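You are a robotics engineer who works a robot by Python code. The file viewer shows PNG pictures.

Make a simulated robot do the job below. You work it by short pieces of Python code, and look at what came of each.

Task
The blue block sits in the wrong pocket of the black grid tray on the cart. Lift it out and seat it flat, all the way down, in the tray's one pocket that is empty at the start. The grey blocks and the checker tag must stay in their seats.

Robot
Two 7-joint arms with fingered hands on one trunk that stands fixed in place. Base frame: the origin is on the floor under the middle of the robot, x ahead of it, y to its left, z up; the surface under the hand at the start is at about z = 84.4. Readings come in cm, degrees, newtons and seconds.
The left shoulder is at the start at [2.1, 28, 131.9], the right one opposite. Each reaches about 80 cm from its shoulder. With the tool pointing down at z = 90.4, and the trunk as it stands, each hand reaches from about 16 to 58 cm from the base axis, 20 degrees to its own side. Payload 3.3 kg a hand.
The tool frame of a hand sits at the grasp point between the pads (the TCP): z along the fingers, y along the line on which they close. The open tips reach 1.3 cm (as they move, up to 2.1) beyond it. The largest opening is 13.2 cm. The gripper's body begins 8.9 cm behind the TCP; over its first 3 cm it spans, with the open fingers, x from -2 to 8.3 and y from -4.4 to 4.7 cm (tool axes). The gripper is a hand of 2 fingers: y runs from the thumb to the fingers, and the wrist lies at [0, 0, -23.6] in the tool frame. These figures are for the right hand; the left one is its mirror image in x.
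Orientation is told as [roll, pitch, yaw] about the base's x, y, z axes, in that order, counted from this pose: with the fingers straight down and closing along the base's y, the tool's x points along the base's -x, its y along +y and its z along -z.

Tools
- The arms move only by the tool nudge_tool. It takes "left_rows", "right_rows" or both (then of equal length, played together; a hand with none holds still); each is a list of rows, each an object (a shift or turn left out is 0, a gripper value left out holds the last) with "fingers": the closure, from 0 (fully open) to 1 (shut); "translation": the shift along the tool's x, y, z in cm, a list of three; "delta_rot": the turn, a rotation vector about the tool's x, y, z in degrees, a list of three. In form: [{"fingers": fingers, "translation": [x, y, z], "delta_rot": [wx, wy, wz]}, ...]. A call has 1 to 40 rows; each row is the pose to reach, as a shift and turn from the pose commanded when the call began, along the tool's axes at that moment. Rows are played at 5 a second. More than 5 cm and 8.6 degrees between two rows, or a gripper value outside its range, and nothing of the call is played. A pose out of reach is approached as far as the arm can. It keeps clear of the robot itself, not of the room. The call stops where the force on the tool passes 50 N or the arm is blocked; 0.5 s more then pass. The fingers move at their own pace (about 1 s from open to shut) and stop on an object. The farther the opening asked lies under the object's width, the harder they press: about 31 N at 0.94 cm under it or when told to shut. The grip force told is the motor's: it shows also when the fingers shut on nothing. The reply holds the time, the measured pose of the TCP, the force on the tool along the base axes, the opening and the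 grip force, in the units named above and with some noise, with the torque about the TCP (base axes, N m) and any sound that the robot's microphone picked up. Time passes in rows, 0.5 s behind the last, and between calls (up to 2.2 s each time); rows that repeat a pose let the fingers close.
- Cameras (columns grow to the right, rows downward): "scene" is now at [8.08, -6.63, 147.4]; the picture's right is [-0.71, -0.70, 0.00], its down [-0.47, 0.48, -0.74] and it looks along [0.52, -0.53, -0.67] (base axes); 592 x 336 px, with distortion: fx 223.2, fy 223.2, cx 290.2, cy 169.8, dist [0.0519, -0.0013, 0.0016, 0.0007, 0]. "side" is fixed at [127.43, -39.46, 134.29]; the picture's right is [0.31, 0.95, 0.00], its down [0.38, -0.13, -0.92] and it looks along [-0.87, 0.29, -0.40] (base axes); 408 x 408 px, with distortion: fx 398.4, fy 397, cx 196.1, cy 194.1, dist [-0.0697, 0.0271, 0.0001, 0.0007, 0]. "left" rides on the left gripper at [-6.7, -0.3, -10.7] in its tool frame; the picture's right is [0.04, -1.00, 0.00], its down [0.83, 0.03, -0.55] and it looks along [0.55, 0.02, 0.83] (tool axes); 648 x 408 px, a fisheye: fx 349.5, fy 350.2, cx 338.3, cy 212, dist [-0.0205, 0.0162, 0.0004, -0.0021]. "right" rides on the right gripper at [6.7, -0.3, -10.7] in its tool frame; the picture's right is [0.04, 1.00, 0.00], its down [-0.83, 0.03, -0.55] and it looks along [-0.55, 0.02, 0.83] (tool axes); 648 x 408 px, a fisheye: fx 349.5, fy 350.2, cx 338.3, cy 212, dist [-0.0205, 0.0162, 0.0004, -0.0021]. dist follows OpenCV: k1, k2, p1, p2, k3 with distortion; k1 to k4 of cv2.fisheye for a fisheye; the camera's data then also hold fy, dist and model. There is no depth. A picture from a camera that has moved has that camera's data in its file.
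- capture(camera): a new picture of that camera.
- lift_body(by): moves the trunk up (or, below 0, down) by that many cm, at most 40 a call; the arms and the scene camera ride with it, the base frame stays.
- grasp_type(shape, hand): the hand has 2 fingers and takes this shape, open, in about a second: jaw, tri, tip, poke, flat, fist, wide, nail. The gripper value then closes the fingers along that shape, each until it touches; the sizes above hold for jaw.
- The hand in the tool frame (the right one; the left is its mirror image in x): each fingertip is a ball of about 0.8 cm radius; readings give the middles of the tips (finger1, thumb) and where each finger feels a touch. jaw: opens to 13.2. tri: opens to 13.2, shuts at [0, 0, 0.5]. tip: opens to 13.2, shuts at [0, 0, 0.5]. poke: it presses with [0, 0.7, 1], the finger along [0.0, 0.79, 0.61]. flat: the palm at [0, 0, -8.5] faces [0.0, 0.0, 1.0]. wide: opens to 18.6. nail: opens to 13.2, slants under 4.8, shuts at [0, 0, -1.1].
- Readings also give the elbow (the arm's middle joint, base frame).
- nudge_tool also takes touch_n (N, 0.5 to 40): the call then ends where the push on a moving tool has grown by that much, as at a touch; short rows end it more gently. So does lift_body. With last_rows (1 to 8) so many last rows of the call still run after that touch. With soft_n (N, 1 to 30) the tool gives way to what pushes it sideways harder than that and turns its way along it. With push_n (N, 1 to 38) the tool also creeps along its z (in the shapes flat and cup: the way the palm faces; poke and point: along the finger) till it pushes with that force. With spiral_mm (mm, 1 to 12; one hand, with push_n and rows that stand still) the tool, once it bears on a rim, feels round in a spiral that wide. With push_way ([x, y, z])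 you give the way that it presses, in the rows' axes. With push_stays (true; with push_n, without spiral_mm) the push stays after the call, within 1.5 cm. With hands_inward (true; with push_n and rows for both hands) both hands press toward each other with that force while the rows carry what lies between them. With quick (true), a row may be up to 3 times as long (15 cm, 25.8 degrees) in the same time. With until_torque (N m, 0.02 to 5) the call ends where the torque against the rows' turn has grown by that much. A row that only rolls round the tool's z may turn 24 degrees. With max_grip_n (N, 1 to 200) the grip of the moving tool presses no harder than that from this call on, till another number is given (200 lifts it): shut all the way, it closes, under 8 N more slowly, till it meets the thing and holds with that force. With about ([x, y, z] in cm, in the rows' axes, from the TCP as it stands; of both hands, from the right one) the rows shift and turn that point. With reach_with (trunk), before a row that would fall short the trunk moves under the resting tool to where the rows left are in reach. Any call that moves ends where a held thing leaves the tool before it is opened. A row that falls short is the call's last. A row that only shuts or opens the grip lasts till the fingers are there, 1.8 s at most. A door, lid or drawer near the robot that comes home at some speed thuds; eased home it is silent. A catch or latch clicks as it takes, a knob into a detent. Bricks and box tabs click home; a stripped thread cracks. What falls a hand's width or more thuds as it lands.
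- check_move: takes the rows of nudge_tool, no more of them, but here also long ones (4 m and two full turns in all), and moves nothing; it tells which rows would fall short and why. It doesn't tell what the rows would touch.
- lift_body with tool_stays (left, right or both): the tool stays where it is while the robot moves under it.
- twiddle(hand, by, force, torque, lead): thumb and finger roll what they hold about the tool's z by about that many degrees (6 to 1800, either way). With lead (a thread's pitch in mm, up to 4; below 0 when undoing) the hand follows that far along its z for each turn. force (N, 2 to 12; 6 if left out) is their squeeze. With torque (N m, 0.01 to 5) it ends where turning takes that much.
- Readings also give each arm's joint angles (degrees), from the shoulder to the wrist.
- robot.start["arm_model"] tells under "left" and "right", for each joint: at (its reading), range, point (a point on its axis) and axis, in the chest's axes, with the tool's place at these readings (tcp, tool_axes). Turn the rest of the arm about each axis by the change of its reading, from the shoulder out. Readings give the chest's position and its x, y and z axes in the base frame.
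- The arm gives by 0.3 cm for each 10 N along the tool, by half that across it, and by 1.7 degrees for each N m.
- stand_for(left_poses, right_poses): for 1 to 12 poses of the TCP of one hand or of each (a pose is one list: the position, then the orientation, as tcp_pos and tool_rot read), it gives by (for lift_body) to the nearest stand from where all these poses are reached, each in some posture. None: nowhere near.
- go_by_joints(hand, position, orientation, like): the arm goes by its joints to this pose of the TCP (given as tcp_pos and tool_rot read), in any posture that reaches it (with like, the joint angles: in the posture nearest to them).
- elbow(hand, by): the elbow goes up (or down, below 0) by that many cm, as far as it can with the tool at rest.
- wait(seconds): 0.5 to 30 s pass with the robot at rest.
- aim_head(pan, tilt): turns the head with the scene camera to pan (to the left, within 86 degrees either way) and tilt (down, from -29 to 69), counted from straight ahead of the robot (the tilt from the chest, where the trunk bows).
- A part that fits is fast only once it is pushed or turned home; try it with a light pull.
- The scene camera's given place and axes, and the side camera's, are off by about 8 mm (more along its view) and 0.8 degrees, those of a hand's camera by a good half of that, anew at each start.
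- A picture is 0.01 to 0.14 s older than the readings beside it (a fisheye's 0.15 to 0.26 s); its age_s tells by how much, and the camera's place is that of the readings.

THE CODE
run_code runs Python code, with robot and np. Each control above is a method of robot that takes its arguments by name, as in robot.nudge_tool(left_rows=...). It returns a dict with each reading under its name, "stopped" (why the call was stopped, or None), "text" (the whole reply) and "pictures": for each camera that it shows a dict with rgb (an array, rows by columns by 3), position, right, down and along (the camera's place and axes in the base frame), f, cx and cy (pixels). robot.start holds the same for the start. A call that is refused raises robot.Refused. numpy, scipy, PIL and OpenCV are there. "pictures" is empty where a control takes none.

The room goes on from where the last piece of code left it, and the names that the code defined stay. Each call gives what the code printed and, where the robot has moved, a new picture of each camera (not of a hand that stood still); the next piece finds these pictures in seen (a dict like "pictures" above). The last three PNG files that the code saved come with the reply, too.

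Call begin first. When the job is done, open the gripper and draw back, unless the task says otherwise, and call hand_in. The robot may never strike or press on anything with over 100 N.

Request:
begin()

```text
The code runs in /workdir/runs/start0.
time_s: 0.0
left_tcp_pos: [45.28, 28.05, 117.41]
left_tool_rot: [0.1, 0.1, 0.0]
left_ft_force: [-0.5, -1.0, -0.6]
left_moment: [-0.02, -0.01, -0.03]
left_grip_width: 13.19
left_grip_force: 0.0
left_shape: jaw
left_fingertips: [[0.0, 7.44, 0.45], [0.0, -7.46, 0.45]]
left_joint angles: [126.1, 21.9, -121.7, 74.6, -83.7, 35.9, -134.6]
left_elbow: [25.38, 36.65, 146.97]
right_tcp_pos: [28.7, -43.03, 110.6]
right_tool_rot: [0.0, 0.1, 0.0]
right_ft_force: [-0.5, 0.4, -0.1]
right_moment: [0.01, -0.01, 0.01]
right_grip_width: 13.2
right_grip_force: 0.0
right_shape: jaw
right_fingertips: [[0.04, 7.38, 0.48], [-0.01, -7.37, 0.49]]
right_joint angles: [-19.6, 122.7, 19.7, 124.9, -68.7, 22.5, 50.6]
right_elbow: [10.19, -52.0, 146.45]
trunk travel left (down, up): [-60.0, 16.1]
chest position: [0.54, -0.16, 131.86]
chest axes: [[1.0, 0.0004, -0.0083], [-0.0004, 1.0, 0.001], [0.0083, -0.001, 1.0]]
head pan, tilt: [-45.2, 42.1]
at 0 s; pictures: scene, right, left, side
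```

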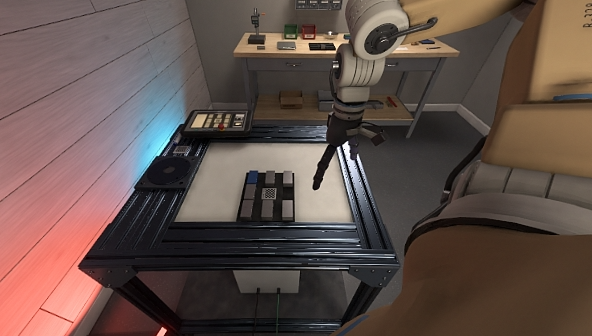

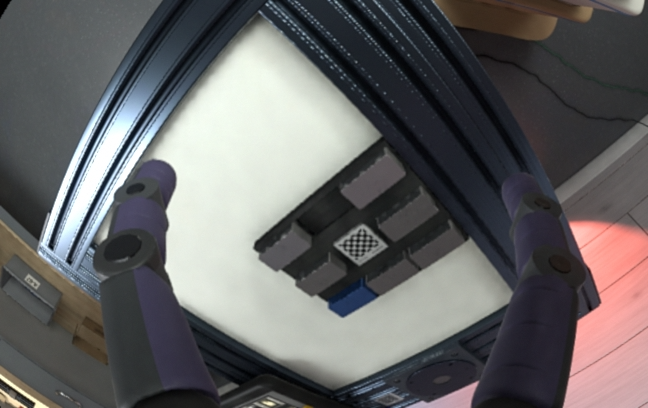

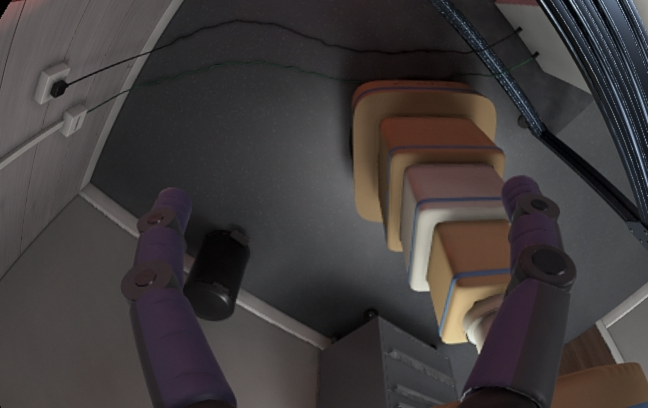

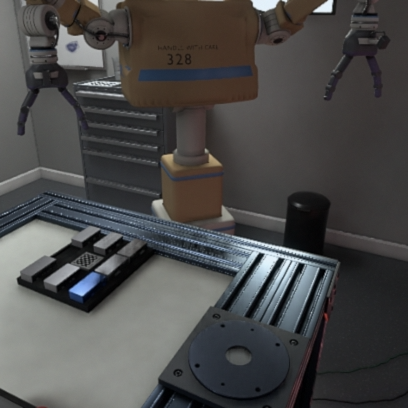

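```python
import cv2, numpy as np
from PIL import Image
st=robot.start
print(st.keys())
for k,p in st['pictures'].items():
    print(k,{a:(b if a!='rgb' else b.shape) for a,b in p.items()})
def crop(p,x0,y0,x1,y1,s,name):
    im=Image.fromarray(p['rgb'][y0:y1,x0:x1]).resize(((x1-x0)*s,(y1-y0)*s),Image.BICUBIC); im.save(name)
crop(st['pictures']['right'],230,120,490,340,4,'a.png')
crop(st['pictures']['scene'],220,155,320,235,10,'b.png')
crop(st['pictures']['side'],0,210,170,330,6,'c.png')
print(st['arm_model'])
```

```text
dict_keys(['stopped', 'text', 'time_s', 'left_tcp_pos', 'left_tool_rot', 'left_ft_force', 'left_moment', 'left_grip_width', 'left_grip_force', 'left_shape', 'left_fingertips', 'left_joint angles', 'left_elbow', 'right_tcp_pos', 'right_tool_rot', 'right_ft_force', 'right_moment', 'right_grip_width', 'right_grip_force', 'right_shape', 'right_fingertips', 'right_joint angles', 'right_elbow', 'trunk travel left (down, up)', 'chest position', 'chest axes', 'head pan, tilt', 'pictures', 'arm_model'])
scene {'position': array([  8.08,  -6.63, 147.4 ]), 'right': array([-0.7097, -0.7045,  0.0017]), 'down': array([-0.4748,  0.4766, -0.7399]), 'along': array([ 0.5205, -0.5259, -0.6727]), 'f': 223.2, 'cx': 290.2, 'cy': 169.8, 'fy': 223.2, 'dist': array([ 0.0519, -0.0013,  0.0016,  0.0007,  0.    ]), 'model': 'radial', 'age_s': 0.093, 'rgb': (336, 592, 3)}
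right {'position': array([ 21.91, -43.28, 121.25]), 'right': array([-0.0398,  0.9992,  0.0018]), 'down': array([0.8336, 0.0322, 0.5515]), 'along': array([ 0.551 ,  0.0235, -0.8341]), 'f': 349.5, 'cx': 338.3, 'cy': 212.0, 'fy': 350.2, 'dist': array([-0.0205,  0.0162,  0.0004, -0.0021]), 'model': 'fisheye', 'age_s': 0.215, 'rgb': (408, 648, 3)}
left {'position': array([ 52.04,  27.54, 128.04]), 'right': array([-3.950e-02, -9.992e-01, -2.000e-04]), 'down': array([-0.8322,  0.0327,  0.5536]), 'along': array([-0.5532,  0.0221, -0.8328]), 'f': 349.5, 'cx': 338.3, 'cy': 212.0, 'fy': 350.2, 'dist': array([-0.0205,  0.0162,  0.0004, -0.0021]), 'model': 'fisheye', 'age_s': 0.222, 'rgb': (408, 648, 3)}
side {'position': array([127.43, -39.46, 134.29]), 'right': array([0.3147, 0.9492, 0.    ]), 'down': array([ 0.3805, -0.1262, -0.9161]), 'along': array([-0.8696,  0.2883, -0.4009]), 'f': 398.4, 'cx': 196.1, 'cy': 194.1, 'fy': 397.0, 'dist': array([-0.0697,  0.0271,  0.0001,  0.0007,  0.    ]), 'model': 'radial', 'age_s': 0.085, 'rgb': (408, 408, 3)}
{'left': {'at': [126.14, 21.89, -121.68, 74.64, -83.74, 35.91, -134.6], 'range': [[-66.0, 170.0], [-23.0, 147.0], [-147.0, 147.0], [2.0, 144.0], [-84.0, 84.0], [-115.0, 115.0], [-172.0, 172.0]], 'point': [[1.56, 21.54, 0.07], [1.56, 28.15, 0.07], [8.09, 31.41, 4.87], [24.93, 36.79, 15.4], [41.29, 25.28, 15.49], [44.3, 28.19, 9.78], [44.36, 28.18, 4.28]], 'axis': [[0.0, -1.0, 0.001], [-0.5925, 0.0008, 0.8056], [-0.7475, -0.3734, -0.5494], [0.3465, 0.4866, -0.802], [-0.5706, -0.5693, -0.5919], [-0.7024, 0.7118, -0.0075], [-0.01, 0.0007, 1.0]], 'slides': [False, False, False, False, False, False, False], 'tcp': [44.54, 28.17, -13.85], 'tool_axes': [[-1.0, -0.0004, -0.01], [-0.0004, 1.0, -0.0007], [0.01, -0.0007, -1.0]]}, 'right': {'at': [-19.62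, 122.67, 19.68, 124.91, -68.65, 22.54, 50.6], 'range': [[-66.0, 170.0], [-23.0, 147.0], [-147.0, 147.0], [2.0, 144.0], [-84.0, 84.0], [-115.0, 115.0], [-172.0, 172.0]], 'point': [[1.56, -21.29, 0.11], [1.56, -27.9, 0.12], [3.13, -35.25, 4.57], [9.57, -51.88, 14.84], [25.49, -41.06, 9.42], [27.66, -42.79, 2.91], [27.72, -42.79, -2.59]], 'axis': [[0.0, -1.0, 0.001], [-0.9431, 0.0003, 0.3326], [0.1795, -0.8413, 0.5098], [-0.0539, 0.509, 0.8591], [0.7093, -0.586, 0.3917], [0.635, 0.7725, 0.0058], [0.0107, -0.0013, -0.9999]], 'slides': [False, False, False, False, False, False, False], 'tcp': [27.91, -42.82, -20.73], 'tool_axes': [[-0.9999, 0.0004, -0.0107], [0.0004, 1.0, -0.0013], [0.0107, -0.0013, -0.9999]]}}
at 0 s; pictures: a.png, b.png, c.png
```

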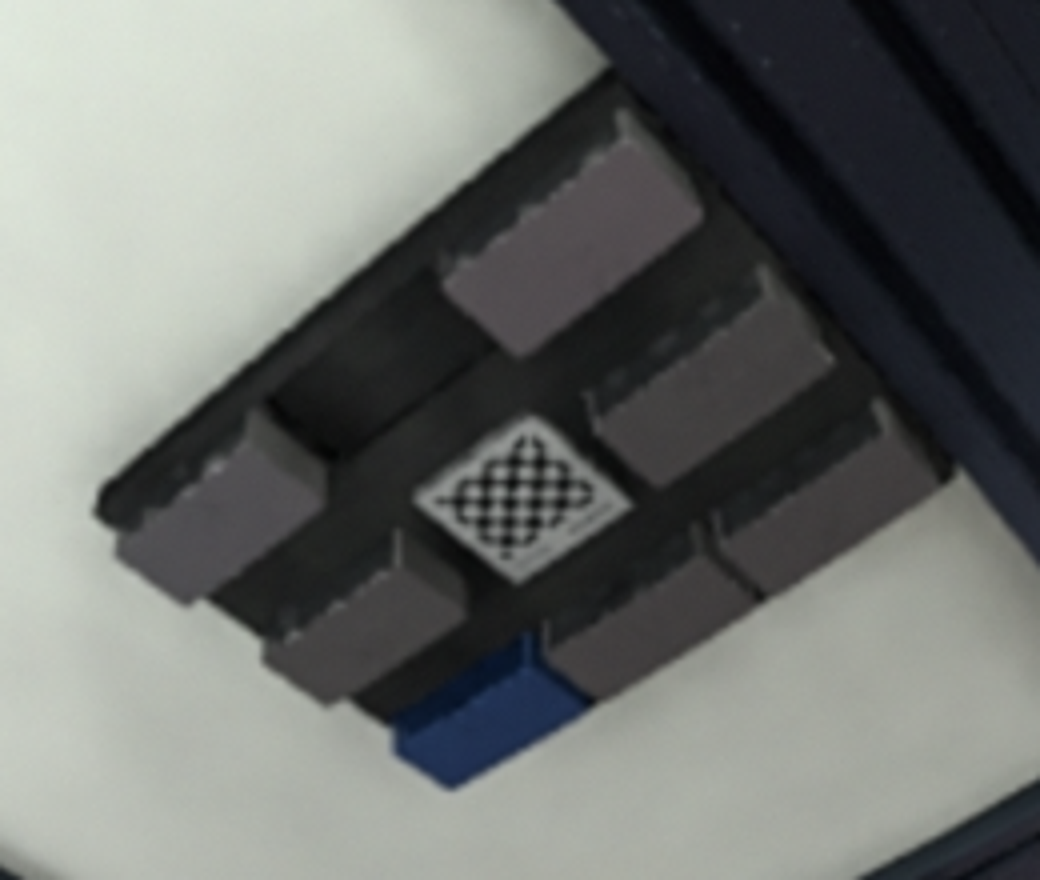

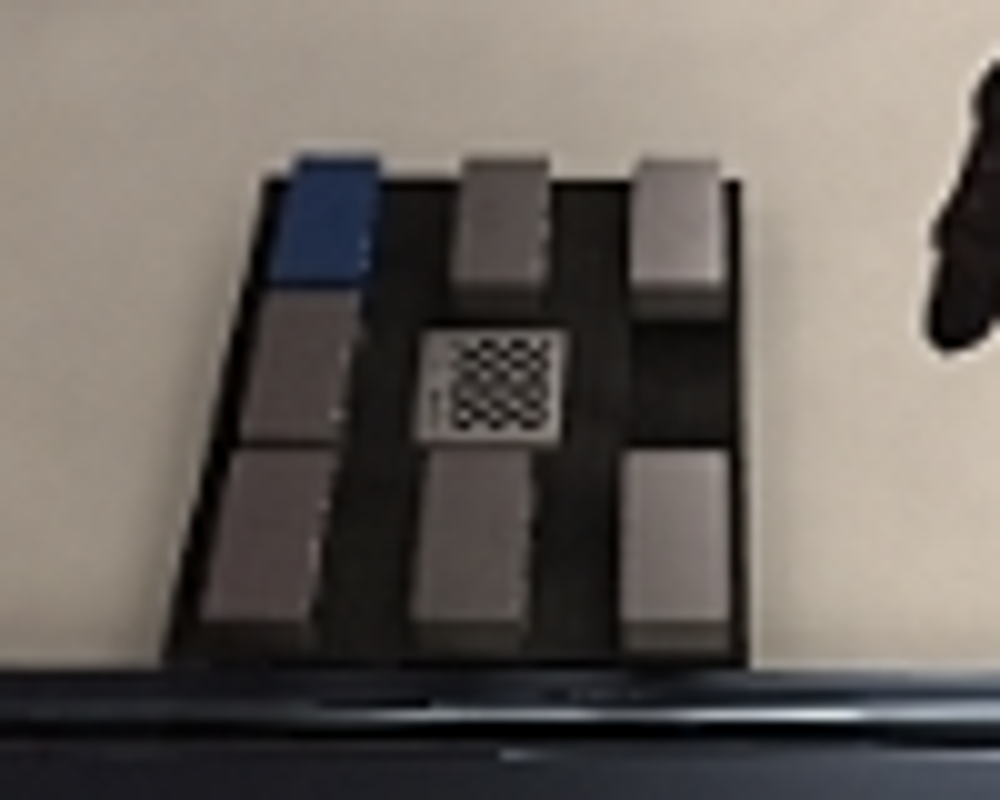

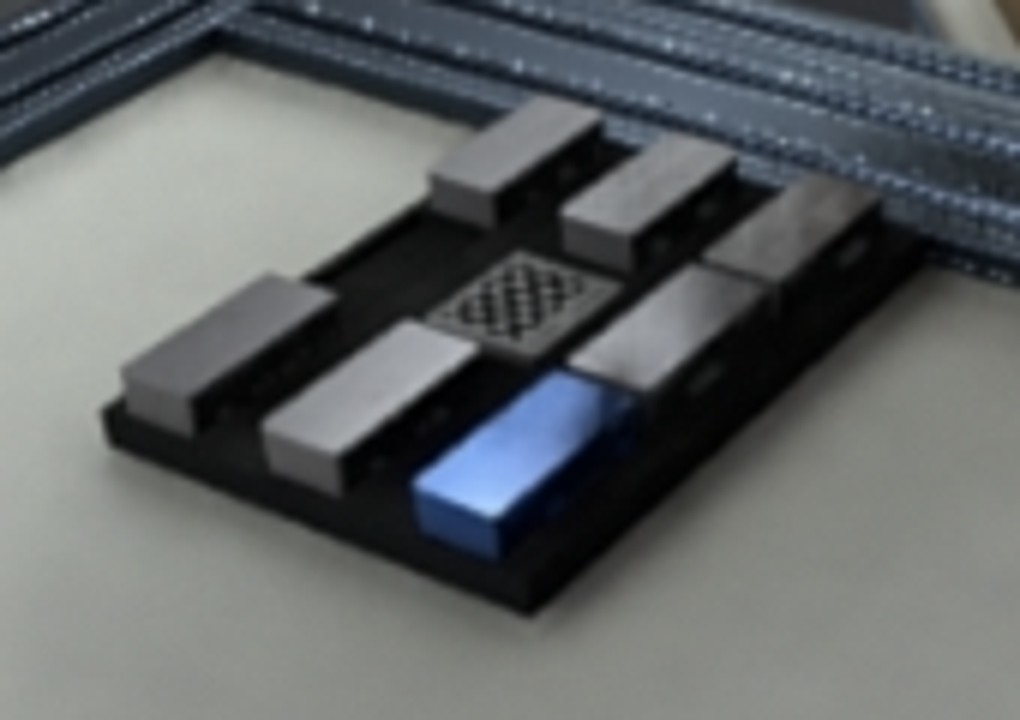

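```python
from scipy.spatial.transform import Rotation as Ro
from scipy.optimize import least_squares
def KD(p):
    K=np.array([[p['f'],0,p['cx']],[0,p.get('fy',p['f']),p['cy']],[0,0,1.]]); return K,np.array(p['dist'],float)
def Rc(p): return np.array([p['right'],p['down'],p['along']]).T
def ray(p,u,v):
    K,D=KD(p); pt=np.array([[[u,v]]],float)
    n=(cv2.fisheye.undistortPoints(pt,K,D) if p['model']=='fisheye' else cv2.undistortPoints(pt,K,D))[0,0]
    d=Rc(p)@np.array([n[0],n[1],1]); return np.array(p['position'],float),d/np.linalg.norm(d)
def proj(p,X):
    X=np.atleast_2d(np.array(X,float)); K,D=KD(p)
    c=(X-p['position'])@Rc(p)
    if p['model']=='fisheye':
        return cv2.fisheye.projectPoints(c[None],np.zeros(3),np.zeros(3),K,D)[0].reshape(-1,2)
    return cv2.projectPoints(c,np.zeros(3),np.zeros(3),K,D)[0].reshape(-1,2)
def onz(p,u,v,z):
    o,d=ray(p,u,v); return o+d*(z-o[2])/d[2]
def tri(obs):
    A=np.zeros((3,3));b=np.zeros(3)
    for p,u,v in obs:
        o,d=ray(p,u,v);M=np.eye(3)-np.outer(d,d);A+=M;b+=M@o
    X=np.linalg.solve(A,b)
    return X,[np.round(proj(p,X)[0]-[u,v],1) for p,u,v in obs]
P=st['pictures']
def R_(x,y): return (P['right'],230+x/4-.5,120+y/4-.5)
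def S_(x,y): return (P['scene'],220+x/10-.5,155+y/10-.5)
def D_(x,y): return (P['side'],x/6-.5,210+y/6-.5)
np.set_printoptions(precision=2,suppress=True)
print('blue far-out',tri([R_(451,790),S_(297,156),D_(495,519)]))
print('blue far-in',tri([R_(394,752),S_(381,156),D_(413,486)]))
print('blue near-in',tri([R_(528,668),S_(367,283),D_(560,368)]))
print('blue near-out',tri([R_(590,707),S_(270,283),D_(637,395)]))
print('tag',tri([R_(522,499),S_(492,386),D_(520,300)]))
print('grey A',tri([R_(522,357),S_(622,450),D_(494,190)]))
print('grey A',tri([R_(443,290),S_(727,450),D_(428,175)]))
print('grey B',tri([R_(326,502),S_(631,283),D_(337,295)]))
print('grey B',tri([R_(250,446),S_(726,283),D_(274,272)]))
print('tray corner',tri([R_(96,512),S_(742,180),D_(100,412)]))
```

```text
blue far-out (array([ 64.41, -41.04,  87.63]), [array([-0.8,  6.2]), array([0.6, 2.5]), array([-1. ,  0.1])])
blue far-in (array([ 62.05, -43.33,  87.73]), [array([-1.3,  6. ]), array([0.6, 2.4]), array([-0.6, -0. ])])
blue near-in (array([ 57.04, -38.55,  87.88]), [array([0.5, 5.5]), array([0.4, 2.2]), array([-1.8,  0.1])])
blue near-out (array([ 59.41, -36.13,  87.78]), [array([0.3, 6.7]), array([0.9, 2.5]), array([-1.2,  0.4])])
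tag (array([ 50.6 , -39.28,  86.76]), [array([0. , 6.9]), array([1.2, 2.2]), array([-0.5,  0.1])])
grey A (array([ 44.36, -39.77,  88.02]), [array([0.5, 7.6]), array([1.2, 2.3]), array([-1., -0.])])
grey A (array([ 42.05, -42.22,  87.95]), [array([-0.2,  6.2]), array([0.5, 2.2]), array([-1.3, -0.4])])
grey B (array([ 50.01, -45.54,  87.88]), [array([-0.3,  6.8]), array([1. , 2.1]), array([-0.6, -0. ])])
grey B (array([ 47.66, -47.85,  87.96]), [array([-0.5,  5.6]), array([0.4, 2. ]), array([-1.2, -0.4])])
tray corner (array([ 52.27, -53.63,  86.14]), [array([-1.5,  6.3]), array([0.6, 2.2]), array([-0.4, -0.3])])
at 0 s; pictures: none, as the robot has not moved
```

```python
for poses in ([[60.7,-39.8,87,0,0,-44]],[[46,-43.8,87,0,0,-44]],[[60.7,-39.8,87,0,0,-44],[60.7,-39.8,95,0,0,-44],[46,-43.8,87,0,0,-44],[46,-43.8,95,0,0,-44]],[[60.7,-39.8,87,0,0,136],[46,-43.8,87,0,0,136]],[[60.7,-39.8,87,0,-15,-44]],[[60.7,-39.8,87,0,15,-44]]):
    try:
        r=robot.stand_for(right_poses=poses); print(poses,r['text'])
    except Exception as e: print(e)
r=robot.stand_for(left_poses=[[60.7,-39.8,87,0,0,-44]]); print(r['text'])
```

```text
[[60.7, -39.8, 87, 0, 0, -44]] by: None
[[46, -43.8, 87, 0, 0, -44]] by: -20.0
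[[60.7, -39.8, 87, 0, 0, -44], [60.7, -39.8, 95, 0, 0, -44], [46, -43.8, 87, 0, 0, -44], [46, -43.8, 95, 0, 0, -44]] by: None
[[60.7, -39.8, 87, 0, 0, 136], [46, -43.8, 87, 0, 0, 136]] by: None
[[60.7, -39.8, 87, 0, -15, -44]] by: -30.0
[[60.7, -39.8, 87, 0, 15, -44]] by: None
by: None
at 0 s; pictures: scene, side
```

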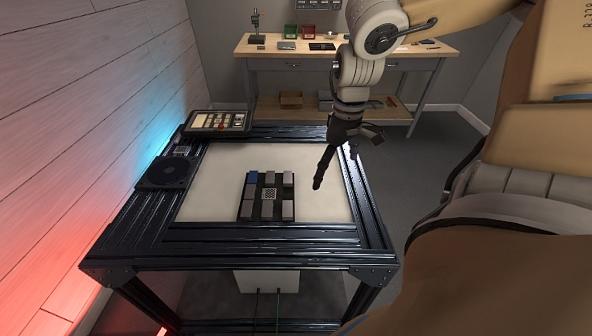

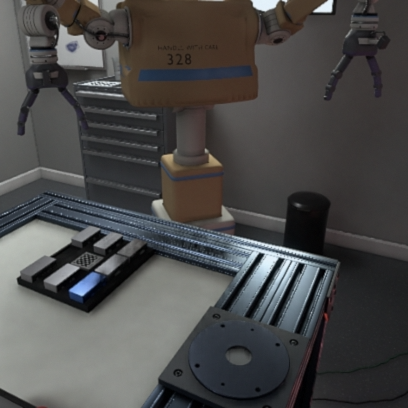

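```python
for pit in (-5,-10,-15,-20,-25,-30,-35):
    poses=[[60.7,-39.8,86.5,0,pit,-44],[60.7,-39.8,93,0,pit,-44],[46,-43.8,86.5,0,pit,-44],[46,-43.8,93,0,pit,-44]]
    r=robot.stand_for(right_poses=poses); r2=robot.stand_for(right_poses=poses[:2]); print(pit,r['text'],r2['text'])
```

```text
-5 by: None by: None
-10 by: None by: None
-15 by: None by: None
-20 by: -20.0 by: -20.0
-25 by: -20.0 by: -20.0
-30 by: -20.0 by: -30.0
-35 by: -30.0 by: -30.0
at 0 s; pictures: scene, side
```

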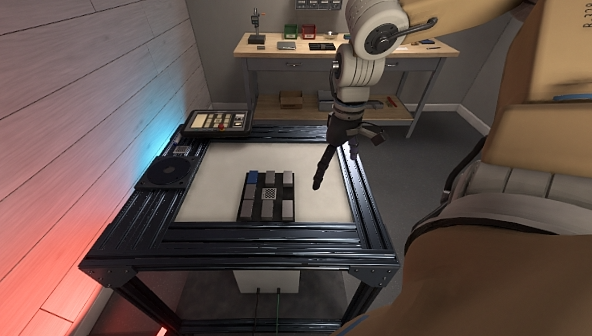

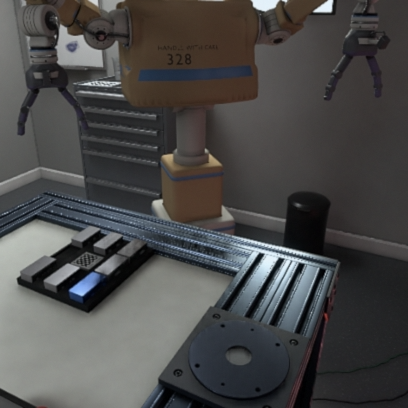

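```python
crop(P['scene'],60,100,410,300,4,'a.png')
crop(P['side'],0,170,408,408,3,'b.png')
```

```text
at 0 s; pictures: a.png, b.png
```

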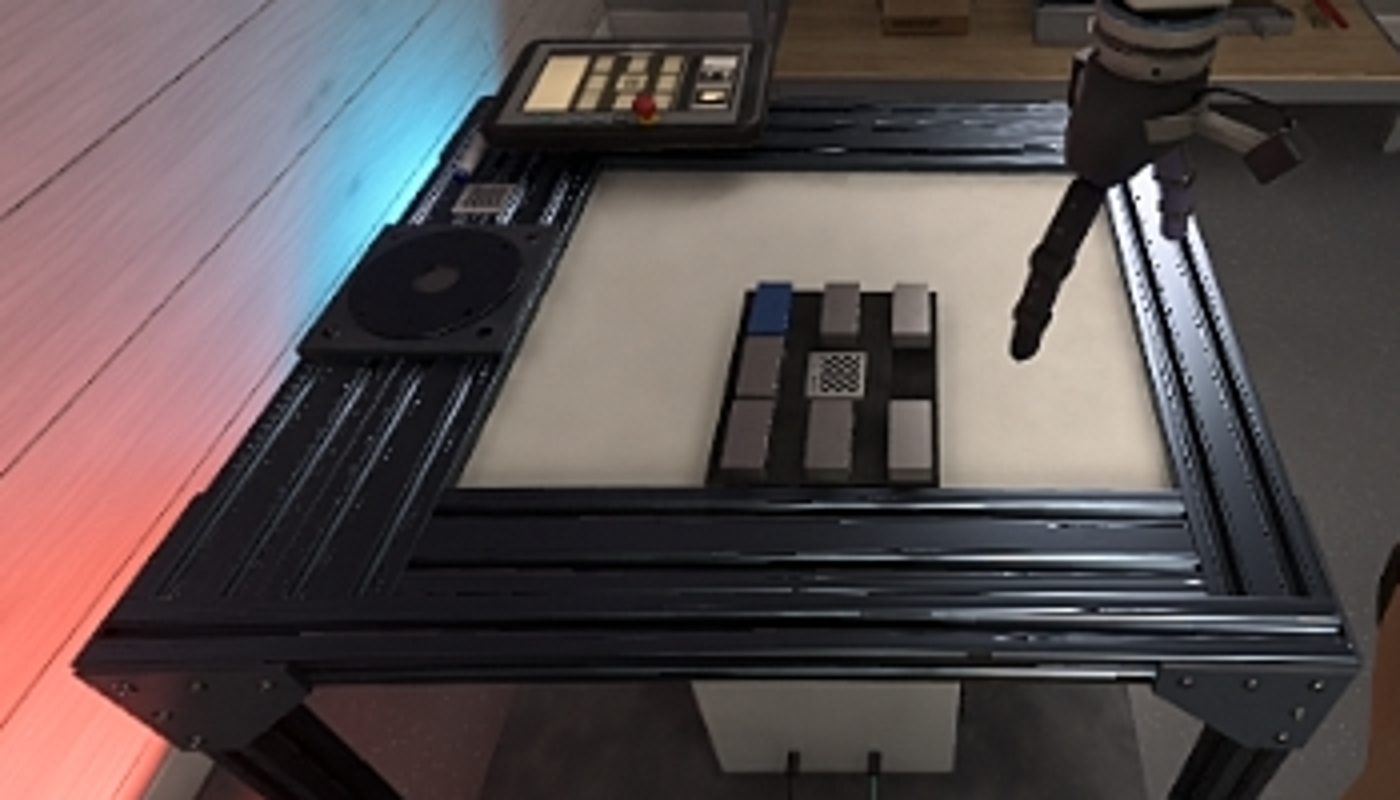

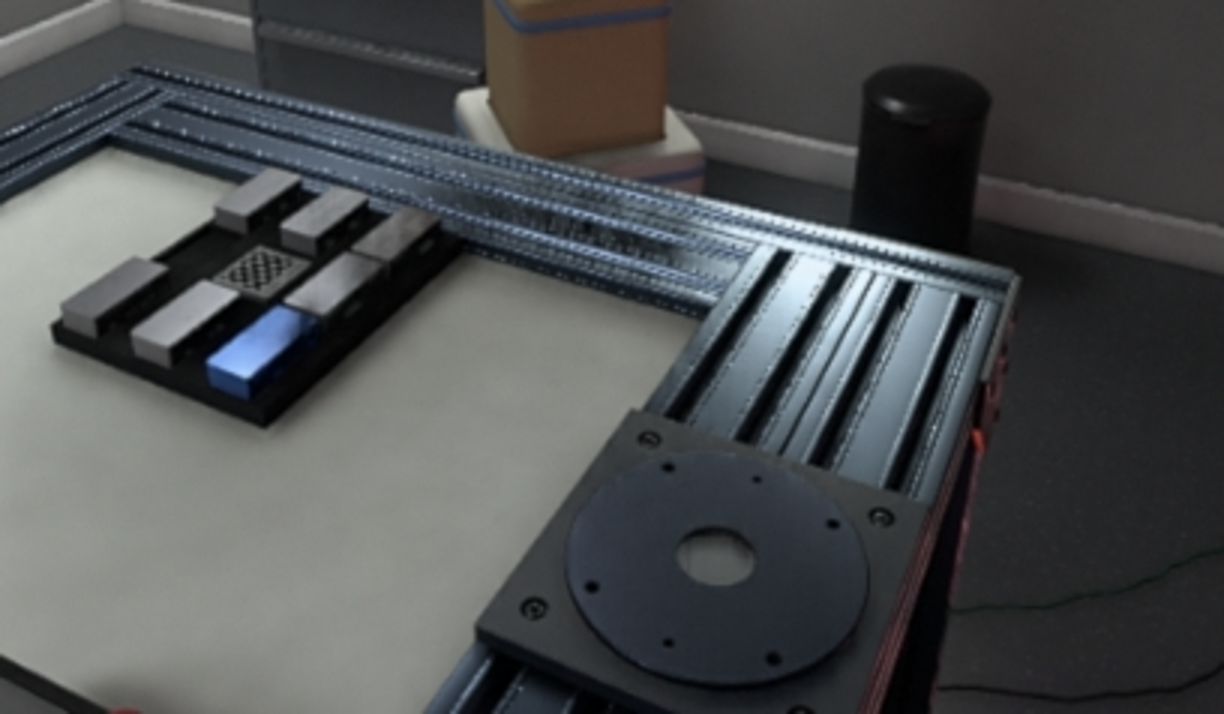

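```python
def S2(x,y): return (P['scene'],60+x/4-.5,100+y/4-.5)
def D2(x,y): return (P['side'],x/3-.5,170+y/3-.5)
print('corner near left',tri([S2(78,660),D2(1018,275)]))
print('corner near right',tri([S2(1358,660),D2(135,66)]))
print('plate corner',tri([S2(501,352),D2(632,408)]))
print('inner',tri([S2(1176,490),D2(112,137)]))
R0=np.diag([-1.,1,-1])
def Rt(rpy): return Ro.from_euler('xyz',rpy,degrees=True).as_matrix()@R0
last=robot.start
def show(r):
    print({k:r[k] for k in ('stopped','time_s','right_tcp_pos','right_tool_rot','right_ft_force','right_moment','right_grip_width','right_grip_force') if k in r})
print(Rt([0,-22,-44]))
r=robot.check_move(right_rows=[{'translation':[0,0,-8]}]); print(r['text'])
```

```text
corner near left (array([68.62, 12.32, 86.81]), [array([-0.8,  0.1]), array([-0.7,  0.3])])
corner near right (array([  7.14, -48.43,  86.3 ]), [array([ 0.7, -0.7]), array([0.8, 0.4])])
plate corner (array([ 74.51, -19.46,  87.86]), [array([-0.5,  0.1]), array([-0.9,  0.1])])
inner (array([ 23.31, -50.6 ,  86.48]), [array([-0.6,  0.6]), array([-0.9, -0.5])])
[[-0.67  0.69  0.27]
 [ 0.64  0.72 -0.26]
 [-0.37  0.   -0.93]]
every row is in reach
right fingertips at the last pose, as now bent (base frame): [[28.5, -35.5, 118.3], [28.5, -50.3, 118.3]]
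at 0 s; pictures: scene, side
```

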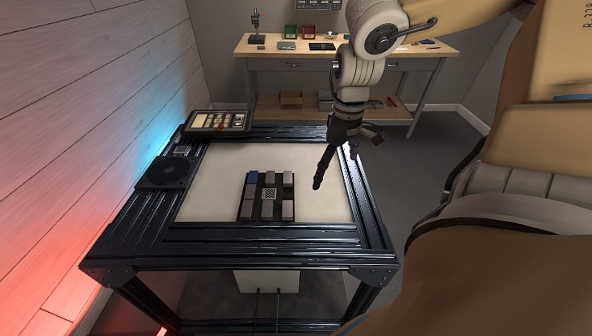

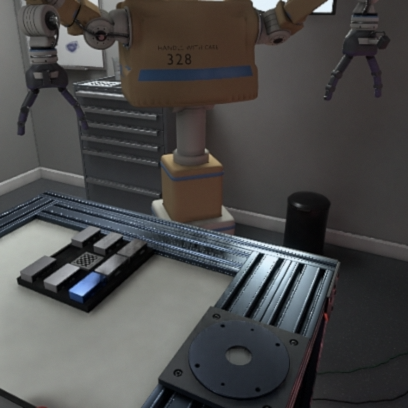

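```python
cmd={'p':np.array(st['right_tcp_pos'],float),'R':Rt(st['right_tool_rot'])}
def mkrows(p,rpy=None,step=2.5,astep=5,fingers=None,hold=0,R=None):
    p=np.array(p,float); R1=R if R is not None else (cmd['R'] if rpy is None else Rt(rpy))
    d=cmd['R'].T@(p-cmd['p']); w=Ro.from_matrix(cmd['R'].T@R1).as_rotvec(degrees=True)
    n=int(max(1,np.ceil(np.linalg.norm(d)/step),np.ceil(np.linalg.norm(w)/astep)))
    rows=[]
    for i in list(range(1,n+1))+[n]*hold:
        row={'translation':[float(x) for x in d*i/n],'delta_rot':[float(x) for x in w*i/n]}
        if fingers is not None: row['fingers']=float(fingers)
        rows.append(row)
    return rows,p,R1
def sync(r):
    cmd['p']=np.array(r['right_tcp_pos'],float); cmd['R']=Rt(r['right_tool_rot'])
def move(p,rpy=None,step=2.5,astep=5,fingers=None,hold=0,R=None,check=True,**kw):
    global last
    rows,p,R1=mkrows(p,rpy,step,astep,fingers,hold,R)
    if check:
        c=robot.check_move(right_rows=rows)
        if not c['text'].startswith('every row is in reach'):
            print('CHECK:',c['text']); raise RuntimeError('not in reach')
    r=robot.nudge_tool(right_rows=rows,**kw); last=r
    if r['stopped']: sync(r)
    else: cmd['p']=p; cmd['R']=R1
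    show(r); return r
r=move([40,-38,112],[0,-22,-44]); print(r['text'])
r=robot.lift_body(by=-20,tool_stays='right'); print(r['text'])
```

```text
{'stopped': None, 'time_s': 3.2, 'right_tcp_pos': [39.75, -37.83, 112.19], 'right_tool_rot': [0.0, -22.2, -43.9], 'right_ft_force': [-0.4, 0.0, -0.1], 'right_moment': [0.02, -0.01, 0.0], 'right_grip_width': 13.2, 'right_grip_force': 0.1}
time_s: 3.2
left_tcp_pos: [45.29, 28.1, 117.43]
left_tool_rot: [0.1, 0.2, 0.0]
left_ft_force: [0.0, -1.9, -1.0]
left_moment: [-0.03, 0.0, -0.01]
left_grip_width: 13.19
left_grip_force: 0.1
left_shape: jaw
left_fingertips: [[0.0, 7.44, 0.45], [0.0, -7.46, 0.45]]
left_joint angles: [126.1, 22.0, -121.6, 74.8, -83.7, 35.8, -134.4]
left_elbow: [25.25, 36.61, 147.1]
right_tcp_pos: [39.75, -37.83, 112.19]
right_tool_rot: [0.0, -22.2, -43.9]
right_ft_force: [-0.4, 0.0, -0.1]
right_moment: [0.02, -0.01, 0.0]
right_grip_width: 13.2
right_grip_force: 0.1
right_shape: jaw
right_fingertips: [[0.04, 7.38, 0.48], [-0.01, -7.37, 0.49]]
right_joint angles: [-40.3, 142.5, 41.1, 122.5, -68.7, 4.2, 116.5]
right_elbow: [19.53, -44.34, 149.23]
right joints allow a turn about the tool's z of: [50.0, -280.0]
trunk travel left (down, up): [-60.0, 16.1]
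chest position: [0.49, 0.05, 131.97]
chest axes: [[1.0, 0.0, -0.0086], [0.0, 1.0, 0.0004], [0.0086, -0.0004, 1.0]]
head pan, tilt: [-45.2, 42.1]
time_s: 5.9
left_tcp_pos: [45.32, 28.05, 103.12]
left_tool_rot: [0.1, 0.1, 0.0]
left_ft_force: [-0.1, 0.6, 0.2]
left_moment: [0.01, 0.01, -0.02]
left_grip_width: 13.19
left_grip_force: 0.1
left_shape: jaw
left_fingertips: [[0.0, 7.44, 0.45], [0.0, -7.46, 0.45]]
left_joint angles: [128.3, 23.0, -121.1, 77.2, -83.7, 35.4, -133.1]
left_elbow: [25.73, 36.86, 133.14]
right_tcp_pos: [39.63, -37.91, 112.34]
right_tool_rot: [0.0, -22.2, -43.9]
right_ft_force: [-0.1, -0.4, -0.9]
right_moment: [-0.02, -0.02, 0.01]
right_grip_width: 13.2
right_grip_force: 0.0
right_shape: jaw
right_fingertips: [[0.04, 7.38, 0.48], [-0.01, -7.37, 0.49]]
right_joint angles: [-21.0, 146.2, 46.1, 110.0, -81.4, 27.2, 101.1]
right_elbow: [14.48, -42.4, 140.31]
right hand out of reach, approached as far as the arm can: row 1
trunk travel left (down, up): [-45.7, 30.4]
chest position: [1.08, -0.09, 117.67]
chest axes: [[0.9994, 0.0, -0.0345], [0.0, 1.0, 0.0003], [0.0345, -0.0003, 0.9994]]
head pan, tilt: [-45.2, 42.1]
at 6 s; pictures: scene, right, left, side
```

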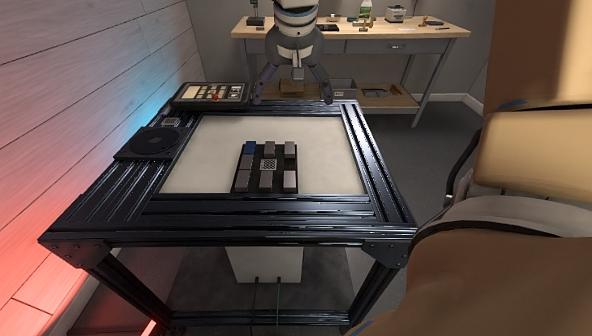

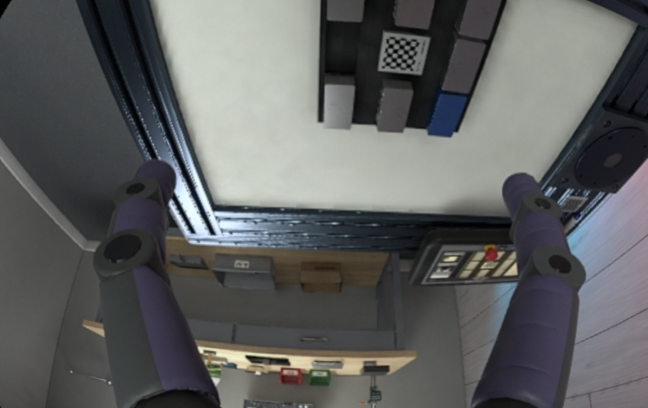

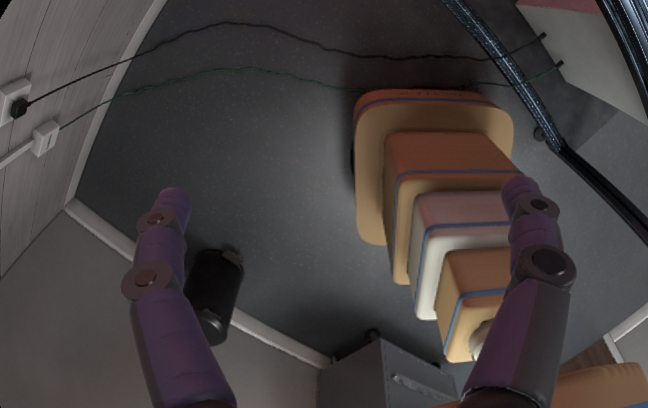

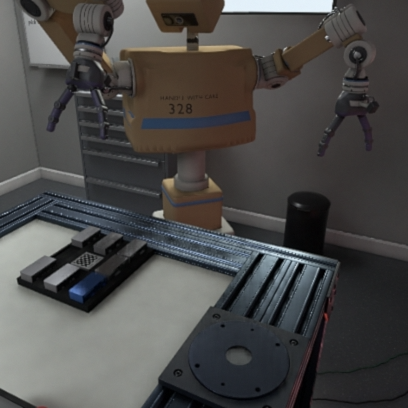

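```python
views=[seen['right']]; vread=[r]
r=robot.lift_body(by=-5.7); print(r['text']); sync(r)
def chk(p,rpy):
    rows,_,_=mkrows(p,rpy); print(p,rpy,robot.check_move(right_rows=rows)['text'])
for pit in (-15,-18,-22,-25):
    chk([60.7,-39.8,87,],[0,pit,-44]); chk([60.7,-39.8,93,],[0,pit,-44]); chk([46,-43.8,87],[0,pit,-44])
```

```text
time_s: 7.2
left_tcp_pos: [45.34, 27.98, 97.6]
left_tool_rot: [0.1, 0.1, 0.0]
left_ft_force: [1.2, 0.1, -0.3]
left_moment: [0.02, 0.02, 0.0]
left_grip_width: 13.19
left_grip_force: 0.0
left_shape: jaw
left_fingertips: [[0.0, 7.44, 0.45], [0.0, -7.46, 0.45]]
left_joint angles: [129.6, 23.8, -120.4, 78.8, -83.8, 35.0, -132.1]
left_elbow: [25.99, 37.87, 127.41]
right_tcp_pos: [39.66, -37.99, 106.59]
right_tool_rot: [0.0, -22.2, -43.9]
right_ft_force: [-0.3, 0.6, -0.2]
right_moment: [0.01, 0.02, 0.03]
right_grip_width: 13.2
right_grip_force: 0.0
right_shape: jaw
right_fingertips: [[0.04, 7.38, 0.48], [-0.01, -7.37, 0.49]]
right_joint angles: [-18.7, 146.2, 45.2, 111.4, -80.4, 27.6, 101.9]
right_elbow: [14.26, -42.63, 134.73]
trunk travel left (down, up): [-40.0, 36.1]
chest position: [1.44, -0.06, 111.89]
chest axes: [[0.9985, 0.0, -0.0551], [0.0, 1.0, 0.0004], [0.0551, -0.0004, 0.9985]]
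head pan, tilt: [-45.2, 42.1]
[60.7, -39.8, 87] [0, -15, -44] right hand would fall short: row 7, 8, 9, 10, 11, 12 (row 7: joint 2, 5 at its end (1 is at the shoulder); short by 2.5 cm and 1.0 degrees; another posture of the arm reaches the last pose; with reach_with the robot looks for a place from which the rows are in reach)
right fingertips at the last pose, as now bent (base frame): [[66.0, -34.5, 86.5], [55.7, -45.1, 86.4]]
[60.7, -39.8, 93] [0, -15, -44] right hand would fall short: row 5, 6, 7, 8, 9, 10, 11 (row 5: joint 2, 5 at its end (1 is at the shoulder); short by 2.3 cm and 1.0 degrees; another posture of the arm reaches the last pose; with reach_with the robot looks for a place from which the rows are in reach)
right fingertips at the last pose, as now bent (base frame): [[66.0, -34.5, 92.4], [55.7, -45.2, 92.4]]
[46, -43.8, 87] [0, -15, -44] every row is in reach
right fingertips at the last pose, as now bent (base frame): [[51.3, -38.5, 86.4], [41.0, -49.1, 86.4]]
[60.7, -39.8, 87] [0, -18, -44] right hand would fall short: row 7, 8, 9, 10, 11, 12 (row 7: joint 2, 5 at its end (1 is at the shoulder); short by 1.3 cm and 1.0 degrees; another posture of the arm reaches the last pose; with reach_with the robot looks for a place from which the rows are in reach)
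right fingertips at the last pose, as now bent (base frame): [[66.0, -34.5, 86.5], [55.7, -45.2, 86.4]]
[60.7, -39.8, 93] [0, -18, -44] right hand would fall short: row 5, 6, 7, 8, 9, 10, 11 (row 5: joint 2, 5 at its end (1 is at the shoulder); short by 2.3 cm and 1.0 degrees; another posture of the arm reaches the last pose; with reach_with the robot looks for a place from which the rows are in reach)
right fingertips at the last pose, as now bent (base frame): [[66.0, -34.5, 92.5], [55.7, -45.2, 92.4]]
[46, -43.8, 87] [0, -18, -44] every row is in reach
right fingertips at the last pose, as now bent (base frame): [[51.3, -38.5, 86.5], [41.0, -49.1, 86.4]]
[60.7, -39.8, 87] [0, -22, -44] right hand would fall short: row 7, 8, 9, 10, 11, 12 (row 7: joint 2, 5 at its end (1 is at the shoulder); short by 1.3 cm and 0.0 degrees; another posture of the arm reaches the last pose; with reach_with the robot looks for a place from which the rows are in reach)
right fingertips at the last pose, as now bent (base frame): [[66.0, -34.6, 86.5], [55.7, -45.2, 86.5]]
[60.7, -39.8, 93] [0, -22, -44] right hand would fall short: row 5, 6, 7, 8, 9, 10, 11 (row 5: joint 2, 5 at its end (1 is at the shoulder); short by 1.2 cm and 1.0 degrees; another posture of the arm reaches the last pose; with reach_with the robot looks for a place from which the rows are in reach)
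right fingertips at the last pose, as now bent (base frame): [[66.0, -34.6, 92.5], [55.7, -45.2, 92.4]]
[46, -43.8, 87] [0, -22, -44] every row is in reach
right fingertips at the last pose, as now bent (base frame): [[51.3, -38.5, 86.5], [41.0, -49.2, 86.4]]
[60.7, -39.8, 87] [0, -25, -44] right hand would fall short: row 8, 9, 10, 11, 12 (row 8: joint 2, 5 at its end (1 is at the shoulder); short by 2.5 cm and 1.0 degrees; another posture of the arm reaches the last pose; with reach_with the robot looks for a place from which the rows are in reach)
right fingertips at the last pose, as now bent (base frame): [[66.1, -34.6, 86.5], [55.8, -45.2, 86.5]]
[60.7, -39.8, 93] [0, -25, -44] right hand would fall short: row 5, 6, 7, 8, 9, 10, 11 (row 5: joint 2, 5 at its end (1 is at the shoulder); short by 1.2 cm and 1.0 degrees; another posture of the arm reaches the last pose; with reach_with the robot looks for a place from which the rows are in reach)
right fingertips at the last pose, as now bent (base frame): [[66.1, -34.6, 92.5], [55.8, -45.2, 92.5]]
[46, -43.8, 87] [0, -25, -44] every row is in reach
right fingertips at the last pose, as now bent (base frame): [[51.4, -38.5, 86.5], [41.1, -49.2, 86.5]]
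at 7 s; pictures: scene, right, left, side
```

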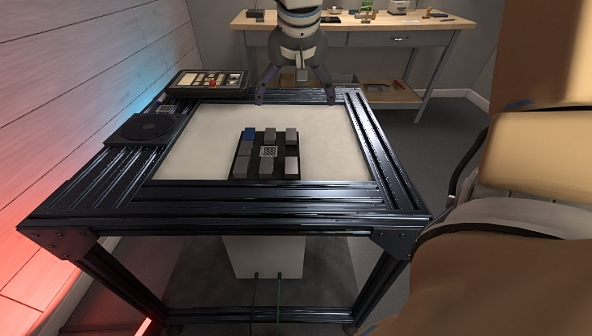

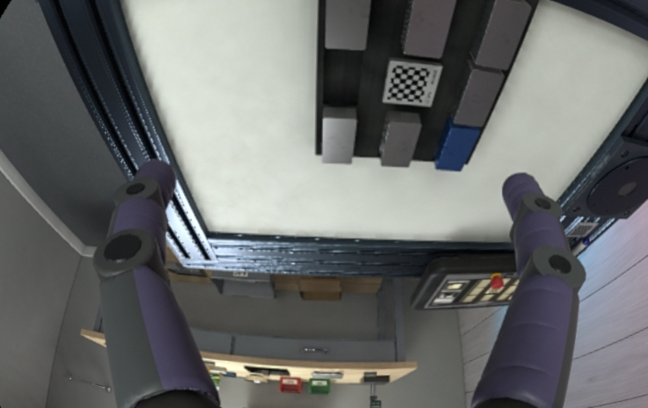

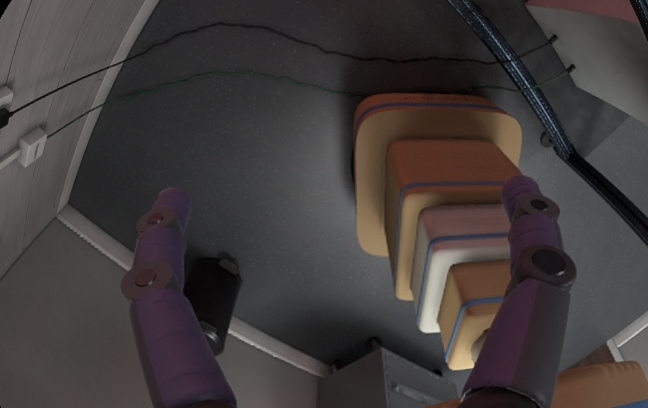

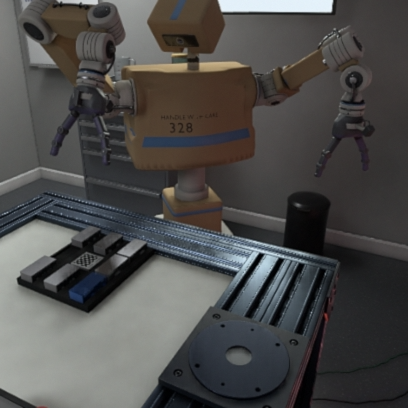

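```python
views.append(seen['right']); vread.append(r)
AM=st['arm_model']['right']
lo=np.array(AM['range'])[:,0];hi=np.array(AM['range'])[:,1]
def fk(q,rd):
    R=np.eye(3);t=np.zeros(3);pts=[]
    for i in range(7):
        a=np.array(AM['axis'][i]);a/=np.linalg.norm(a);c=np.array(AM['point'][i])
        pts.append(R@c+t)
        Ri=Ro.from_rotvec(a*np.radians(q[i]-AM['at'][i])).as_matrix()
        t=t+R@(c-Ri@c);R=R@Ri
    C=np.array(rd['chest axes']).T;cp=np.array(rd['chest position'])
    return C@(R@np.array(AM['tcp'])+t)+cp, C@R@np.array(AM['tool_axes']).T, np.array([C@x+cp for x in pts])
p_,R_m,pts=fk(r['right_joint angles'],r); print(p_,R_m,pts[3],Rt(r['right_tool_rot']))
rng=np.random.default_rng(0)
def ik(p,rpy,q0,rd,wm=0.3):
    Rg=Rt(rpy)
    def f(q):
        a,b,_=fk(q,rd)
        m=np.minimum(q-lo,hi-q)
        return np.r_[(a-p)*10,Ro.from_matrix(Rg.T@b).as_rotvec(degrees=True)*5,wm*np.maximum(0,30-m)**2/30]
    s=least_squares(f,np.clip(q0,lo+1,hi-1),bounds=(lo,hi),max_nfev=60)
    a,b,pts=fk(s.x,rd)
    return s.x,np.linalg.norm(a-p),np.min(np.minimum(s.x-lo,hi-s.x)),pts[3]
for pit in (-22,-28):
  for tgt in ([60.7,-39.8,87],[46,-43.8,87]):
    out=[]
    for k in range(14):
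        q,e,m,el=ik(np.array(tgt),[0,pit,-44],rng.uniform(lo,hi),r)
        if e<0.5 and not any(np.abs(q-o).max()<8 for o in out):
            out.append(q); print(pit,tgt,np.round(q),round(e,2),round(m),el)
```

```text
[ 39.23 -37.81 106.78] [[-0.67  0.69  0.28]
 [ 0.64  0.72 -0.26]
 [-0.38  0.   -0.93]] [ 14.2  -42.47 134.71] [[-0.67  0.69  0.27]
 [ 0.64  0.72 -0.26]
 [-0.38  0.   -0.93]]
-22 [60.7, -39.8, 87] [ 103.   12. -130.   29.  -69.   18.   66.] 0.02 15 [ 31.82 -31.63 115.38]
-22 [60.7, -39.8, 87] [  98.   -1.   96.   20.   72.   16. -158.] 0.02 12 [ 32.09 -30.04 114.17]
-22 [60.7, -39.8, 87] [ 73.  15.  -5.  39. -60. -92.   3.] 0.01 23 [ 30.43 -35.41 104.96]
-22 [60.7, -39.8, 87] [  71.    5.  -17.   39.   60.  -92. -101.] 0.01 23 [ 30.98 -29.71 103.54]
-22 [60.7, -39.8, 87] [110.  -7. 136.  52.  37.  35. 160.] 0.03 11 [ 31.42 -26.22 118.62]
-22 [46, -43.8, 87] [ 124.   46. -131.  101.  -70.   -4.   94.] 0.01 14 [ 22.65 -47.3  121.7 ]
-22 [46, -43.8, 87] [127. -16. 135. 105.  32.   8. 135.] 0.05 7 [ 27.84 -21.83 126.09]
-22 [46, -43.8, 87] [-52. 137.  42. 102. -65.  -2.  96.] 0.04 10 [ 22.62 -46.54 123.14]
-28 [60.7, -39.8, 87] [ 107.   17. -127.   48.  -67.    4.   77.] 0.0 17 [ 31.03 -34.54 117.11]
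-28 [60.7, -39.8, 87] [ 65.   9. -25.  52.  61. -95. -96.] 0.01 20 [ 29.7  -31.1  100.38]
-28 [60.7, -39.8, 87] [112. -14. 134.  63.  30.  26. 158.] 0.04 9 [ 30.88 -22.91 119.2 ]
-28 [60.7, -39.8, 87] [  89.  -14.   67.   40.   75.   -9. -156.] 0.11 9 [ 31.9  -23.51 111.03]
-28 [46, -43.8, 87] [-52. 137.  41. 108. -66. -10. 102.] 0.04 10 [ 22.87 -46.28 123.12]
-28 [46, -43.8, 87] [128. -19. 138. 111.  26.  -0. 135.] 0.08 4 [ 27.37 -20.24 126.14]
-28 [46, -43.8, 87] [ 124.   45. -132.  107.  -71.  -12.  101.] 0.01 13 [ 22.88 -47.04 121.74]
at 7 s; pictures: none, as the robot has not moved
```

```python
q0=np.array(r['right_joint angles'])
q1,e,m,el=ik(np.array([46,-40,104]),[0,-24,-44],np.array([124,45,-132,107,-71,-12,101.]),r); print(q1,e,m,el)
for s in np.linspace(0,1,11):
    a,b,pts=fk(q0+(q1-q0)*s,r); print(round(s,1),a,b[:,2],pts[3],pts[5])
```

```text
[ 149.99   30.77 -138.04   96.57  -76.03   20.73   94.26] 0.02616452772076442 7.965454259446972 [ 18.91 -41.2  132.58]
0.0 [ 39.23 -37.81 106.78] [ 0.28 -0.26 -0.93] [ 14.2  -42.47 134.71] [ 32.72 -31.65 128.65]
0.1 [ 36.21 -47.37 108.4 ] [ 0.31 -0.21 -0.93] [  7.31 -47.76 133.02] [ 28.81 -42.34 130.29]
0.2 [ 32.93 -52.75 105.66] [ 0.35 -0.08 -0.93] [  2.34 -52.11 128.42] [ 24.68 -50.84 127.73]
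0.3 [ 31.86 -53.31 100.39] [ 0.38  0.11 -0.92] [  0.48 -55.21 122.26] [ 22.91 -55.83 122.13]
0.4 [ 33.4  -49.6   95.29] [ 0.38  0.3  -0.88] [  2.05 -56.86 116.34] [ 24.53 -56.79 115.99]
0.5 [ 36.25 -43.22  92.11] [ 0.32  0.46 -0.83] [  6.41 -57.01 112.38] [ 28.74 -54.09 111.71]
0.6 [ 38.85 -36.44  91.03] [ 0.22  0.53 -0.82] [ 12.15 -55.75 111.48] [ 33.63 -48.9  110.43]
0.7 [ 40.69 -31.57  91.33] [ 0.13  0.48 -0.87] [ 17.55 -53.26 113.92] [ 37.53 -42.84 111.86]
0.8 [ 42.37 -30.32  92.75] [ 0.11  0.31 -0.95] [ 21.06 -49.83 119.1 ] [ 39.69 -37.55 115.1 ]
0.9 [ 44.46 -33.34  96.38] [ 0.18  0.04 -0.98] [ 21.63 -45.72 125.81] [ 40.2  -34.22 119.61]
1.0 [ 46.01 -39.98 103.98] [ 0.29 -0.28 -0.91] [ 18.91 -41.2  132.58] [ 39.08 -33.32 125.58]
at 7 s; pictures: none, as the robot has not moved
```

```python
r=robot.lift_body(by=15); show(r); sync(r)
q1,e,m,el=ik(np.array([46,-40,116]),[0,-24,-44],np.array([140,35,-135,100,-74,15,95.]),r); print(q1,e,m,el)
try:
    r=robot.go_by_joints(hand='right',position=[46,-40,116],orientation=[0,-24,-44],like=[float(x) for x in q1]); print(r['text']); sync(r)
except robot.Refused as e: print('refused',e)
```

```text
{'stopped': None, 'time_s': 9.6, 'right_tcp_pos': [39.87, -38.03, 121.45], 'right_tool_rot': [-0.1, -22.1, -43.8], 'right_ft_force': [0.1, 0.3, -0.4], 'right_moment': [-0.01, -0.01, -0.01], 'right_grip_width': 13.2, 'right_grip_force': 0.1}
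[ 143.11   32.14 -136.87   97.43  -74.7    16.4    96.12] 0.0181970455519346 9.301443108820663 [ 19.5  -41.75 145.95]
time_s: 14.4
left_tcp_pos: [45.46, 27.89, 112.42]
left_tool_rot: [0.1, 0.2, 0.0]
left_ft_force: [-0.9, -0.3, 0.1]
left_moment: [-0.02, -0.03, -0.02]
left_grip_width: 13.19
left_grip_force: 0.1
left_shape: jaw
left_fingertips: [[0.0, 7.44, 0.45], [0.0, -7.46, 0.45]]
left_joint angles: [126.5, 22.2, -121.3, 75.1, -84.0, 35.7, -134.3]
left_elbow: [25.72, 36.6, 142.16]
right_tcp_pos: [46.11, -40.04, 116.03]
right_tool_rot: [0.1, -24.0, -43.8]
right_ft_force: [-0.1, 0.0, -0.4]
right_moment: [0.01, -0.03, 0.03]
right_grip_width: 13.21
right_grip_force: 0.2
right_shape: jaw
right_fingertips: [[0.04, 7.38, 0.48], [-0.01, -7.37, 0.49]]
right_joint angles: [143.7, 32.8, -136.0, 98.8, -75.6, 16.1, 96.7]
right_elbow: [19.22, -42.22, 145.85]
trunk travel left (down, up): [-55.0, 21.1]
chest position: [0.69, -0.03, 126.77]
chest axes: [[0.9999, 0.0, -0.0145], [0.0, 1.0, 0.0004], [0.0145, -0.0004, 0.9999]]
head pan, tilt: [-45.2, 42.1]
at 14 s; pictures: scene, right, left, side
```

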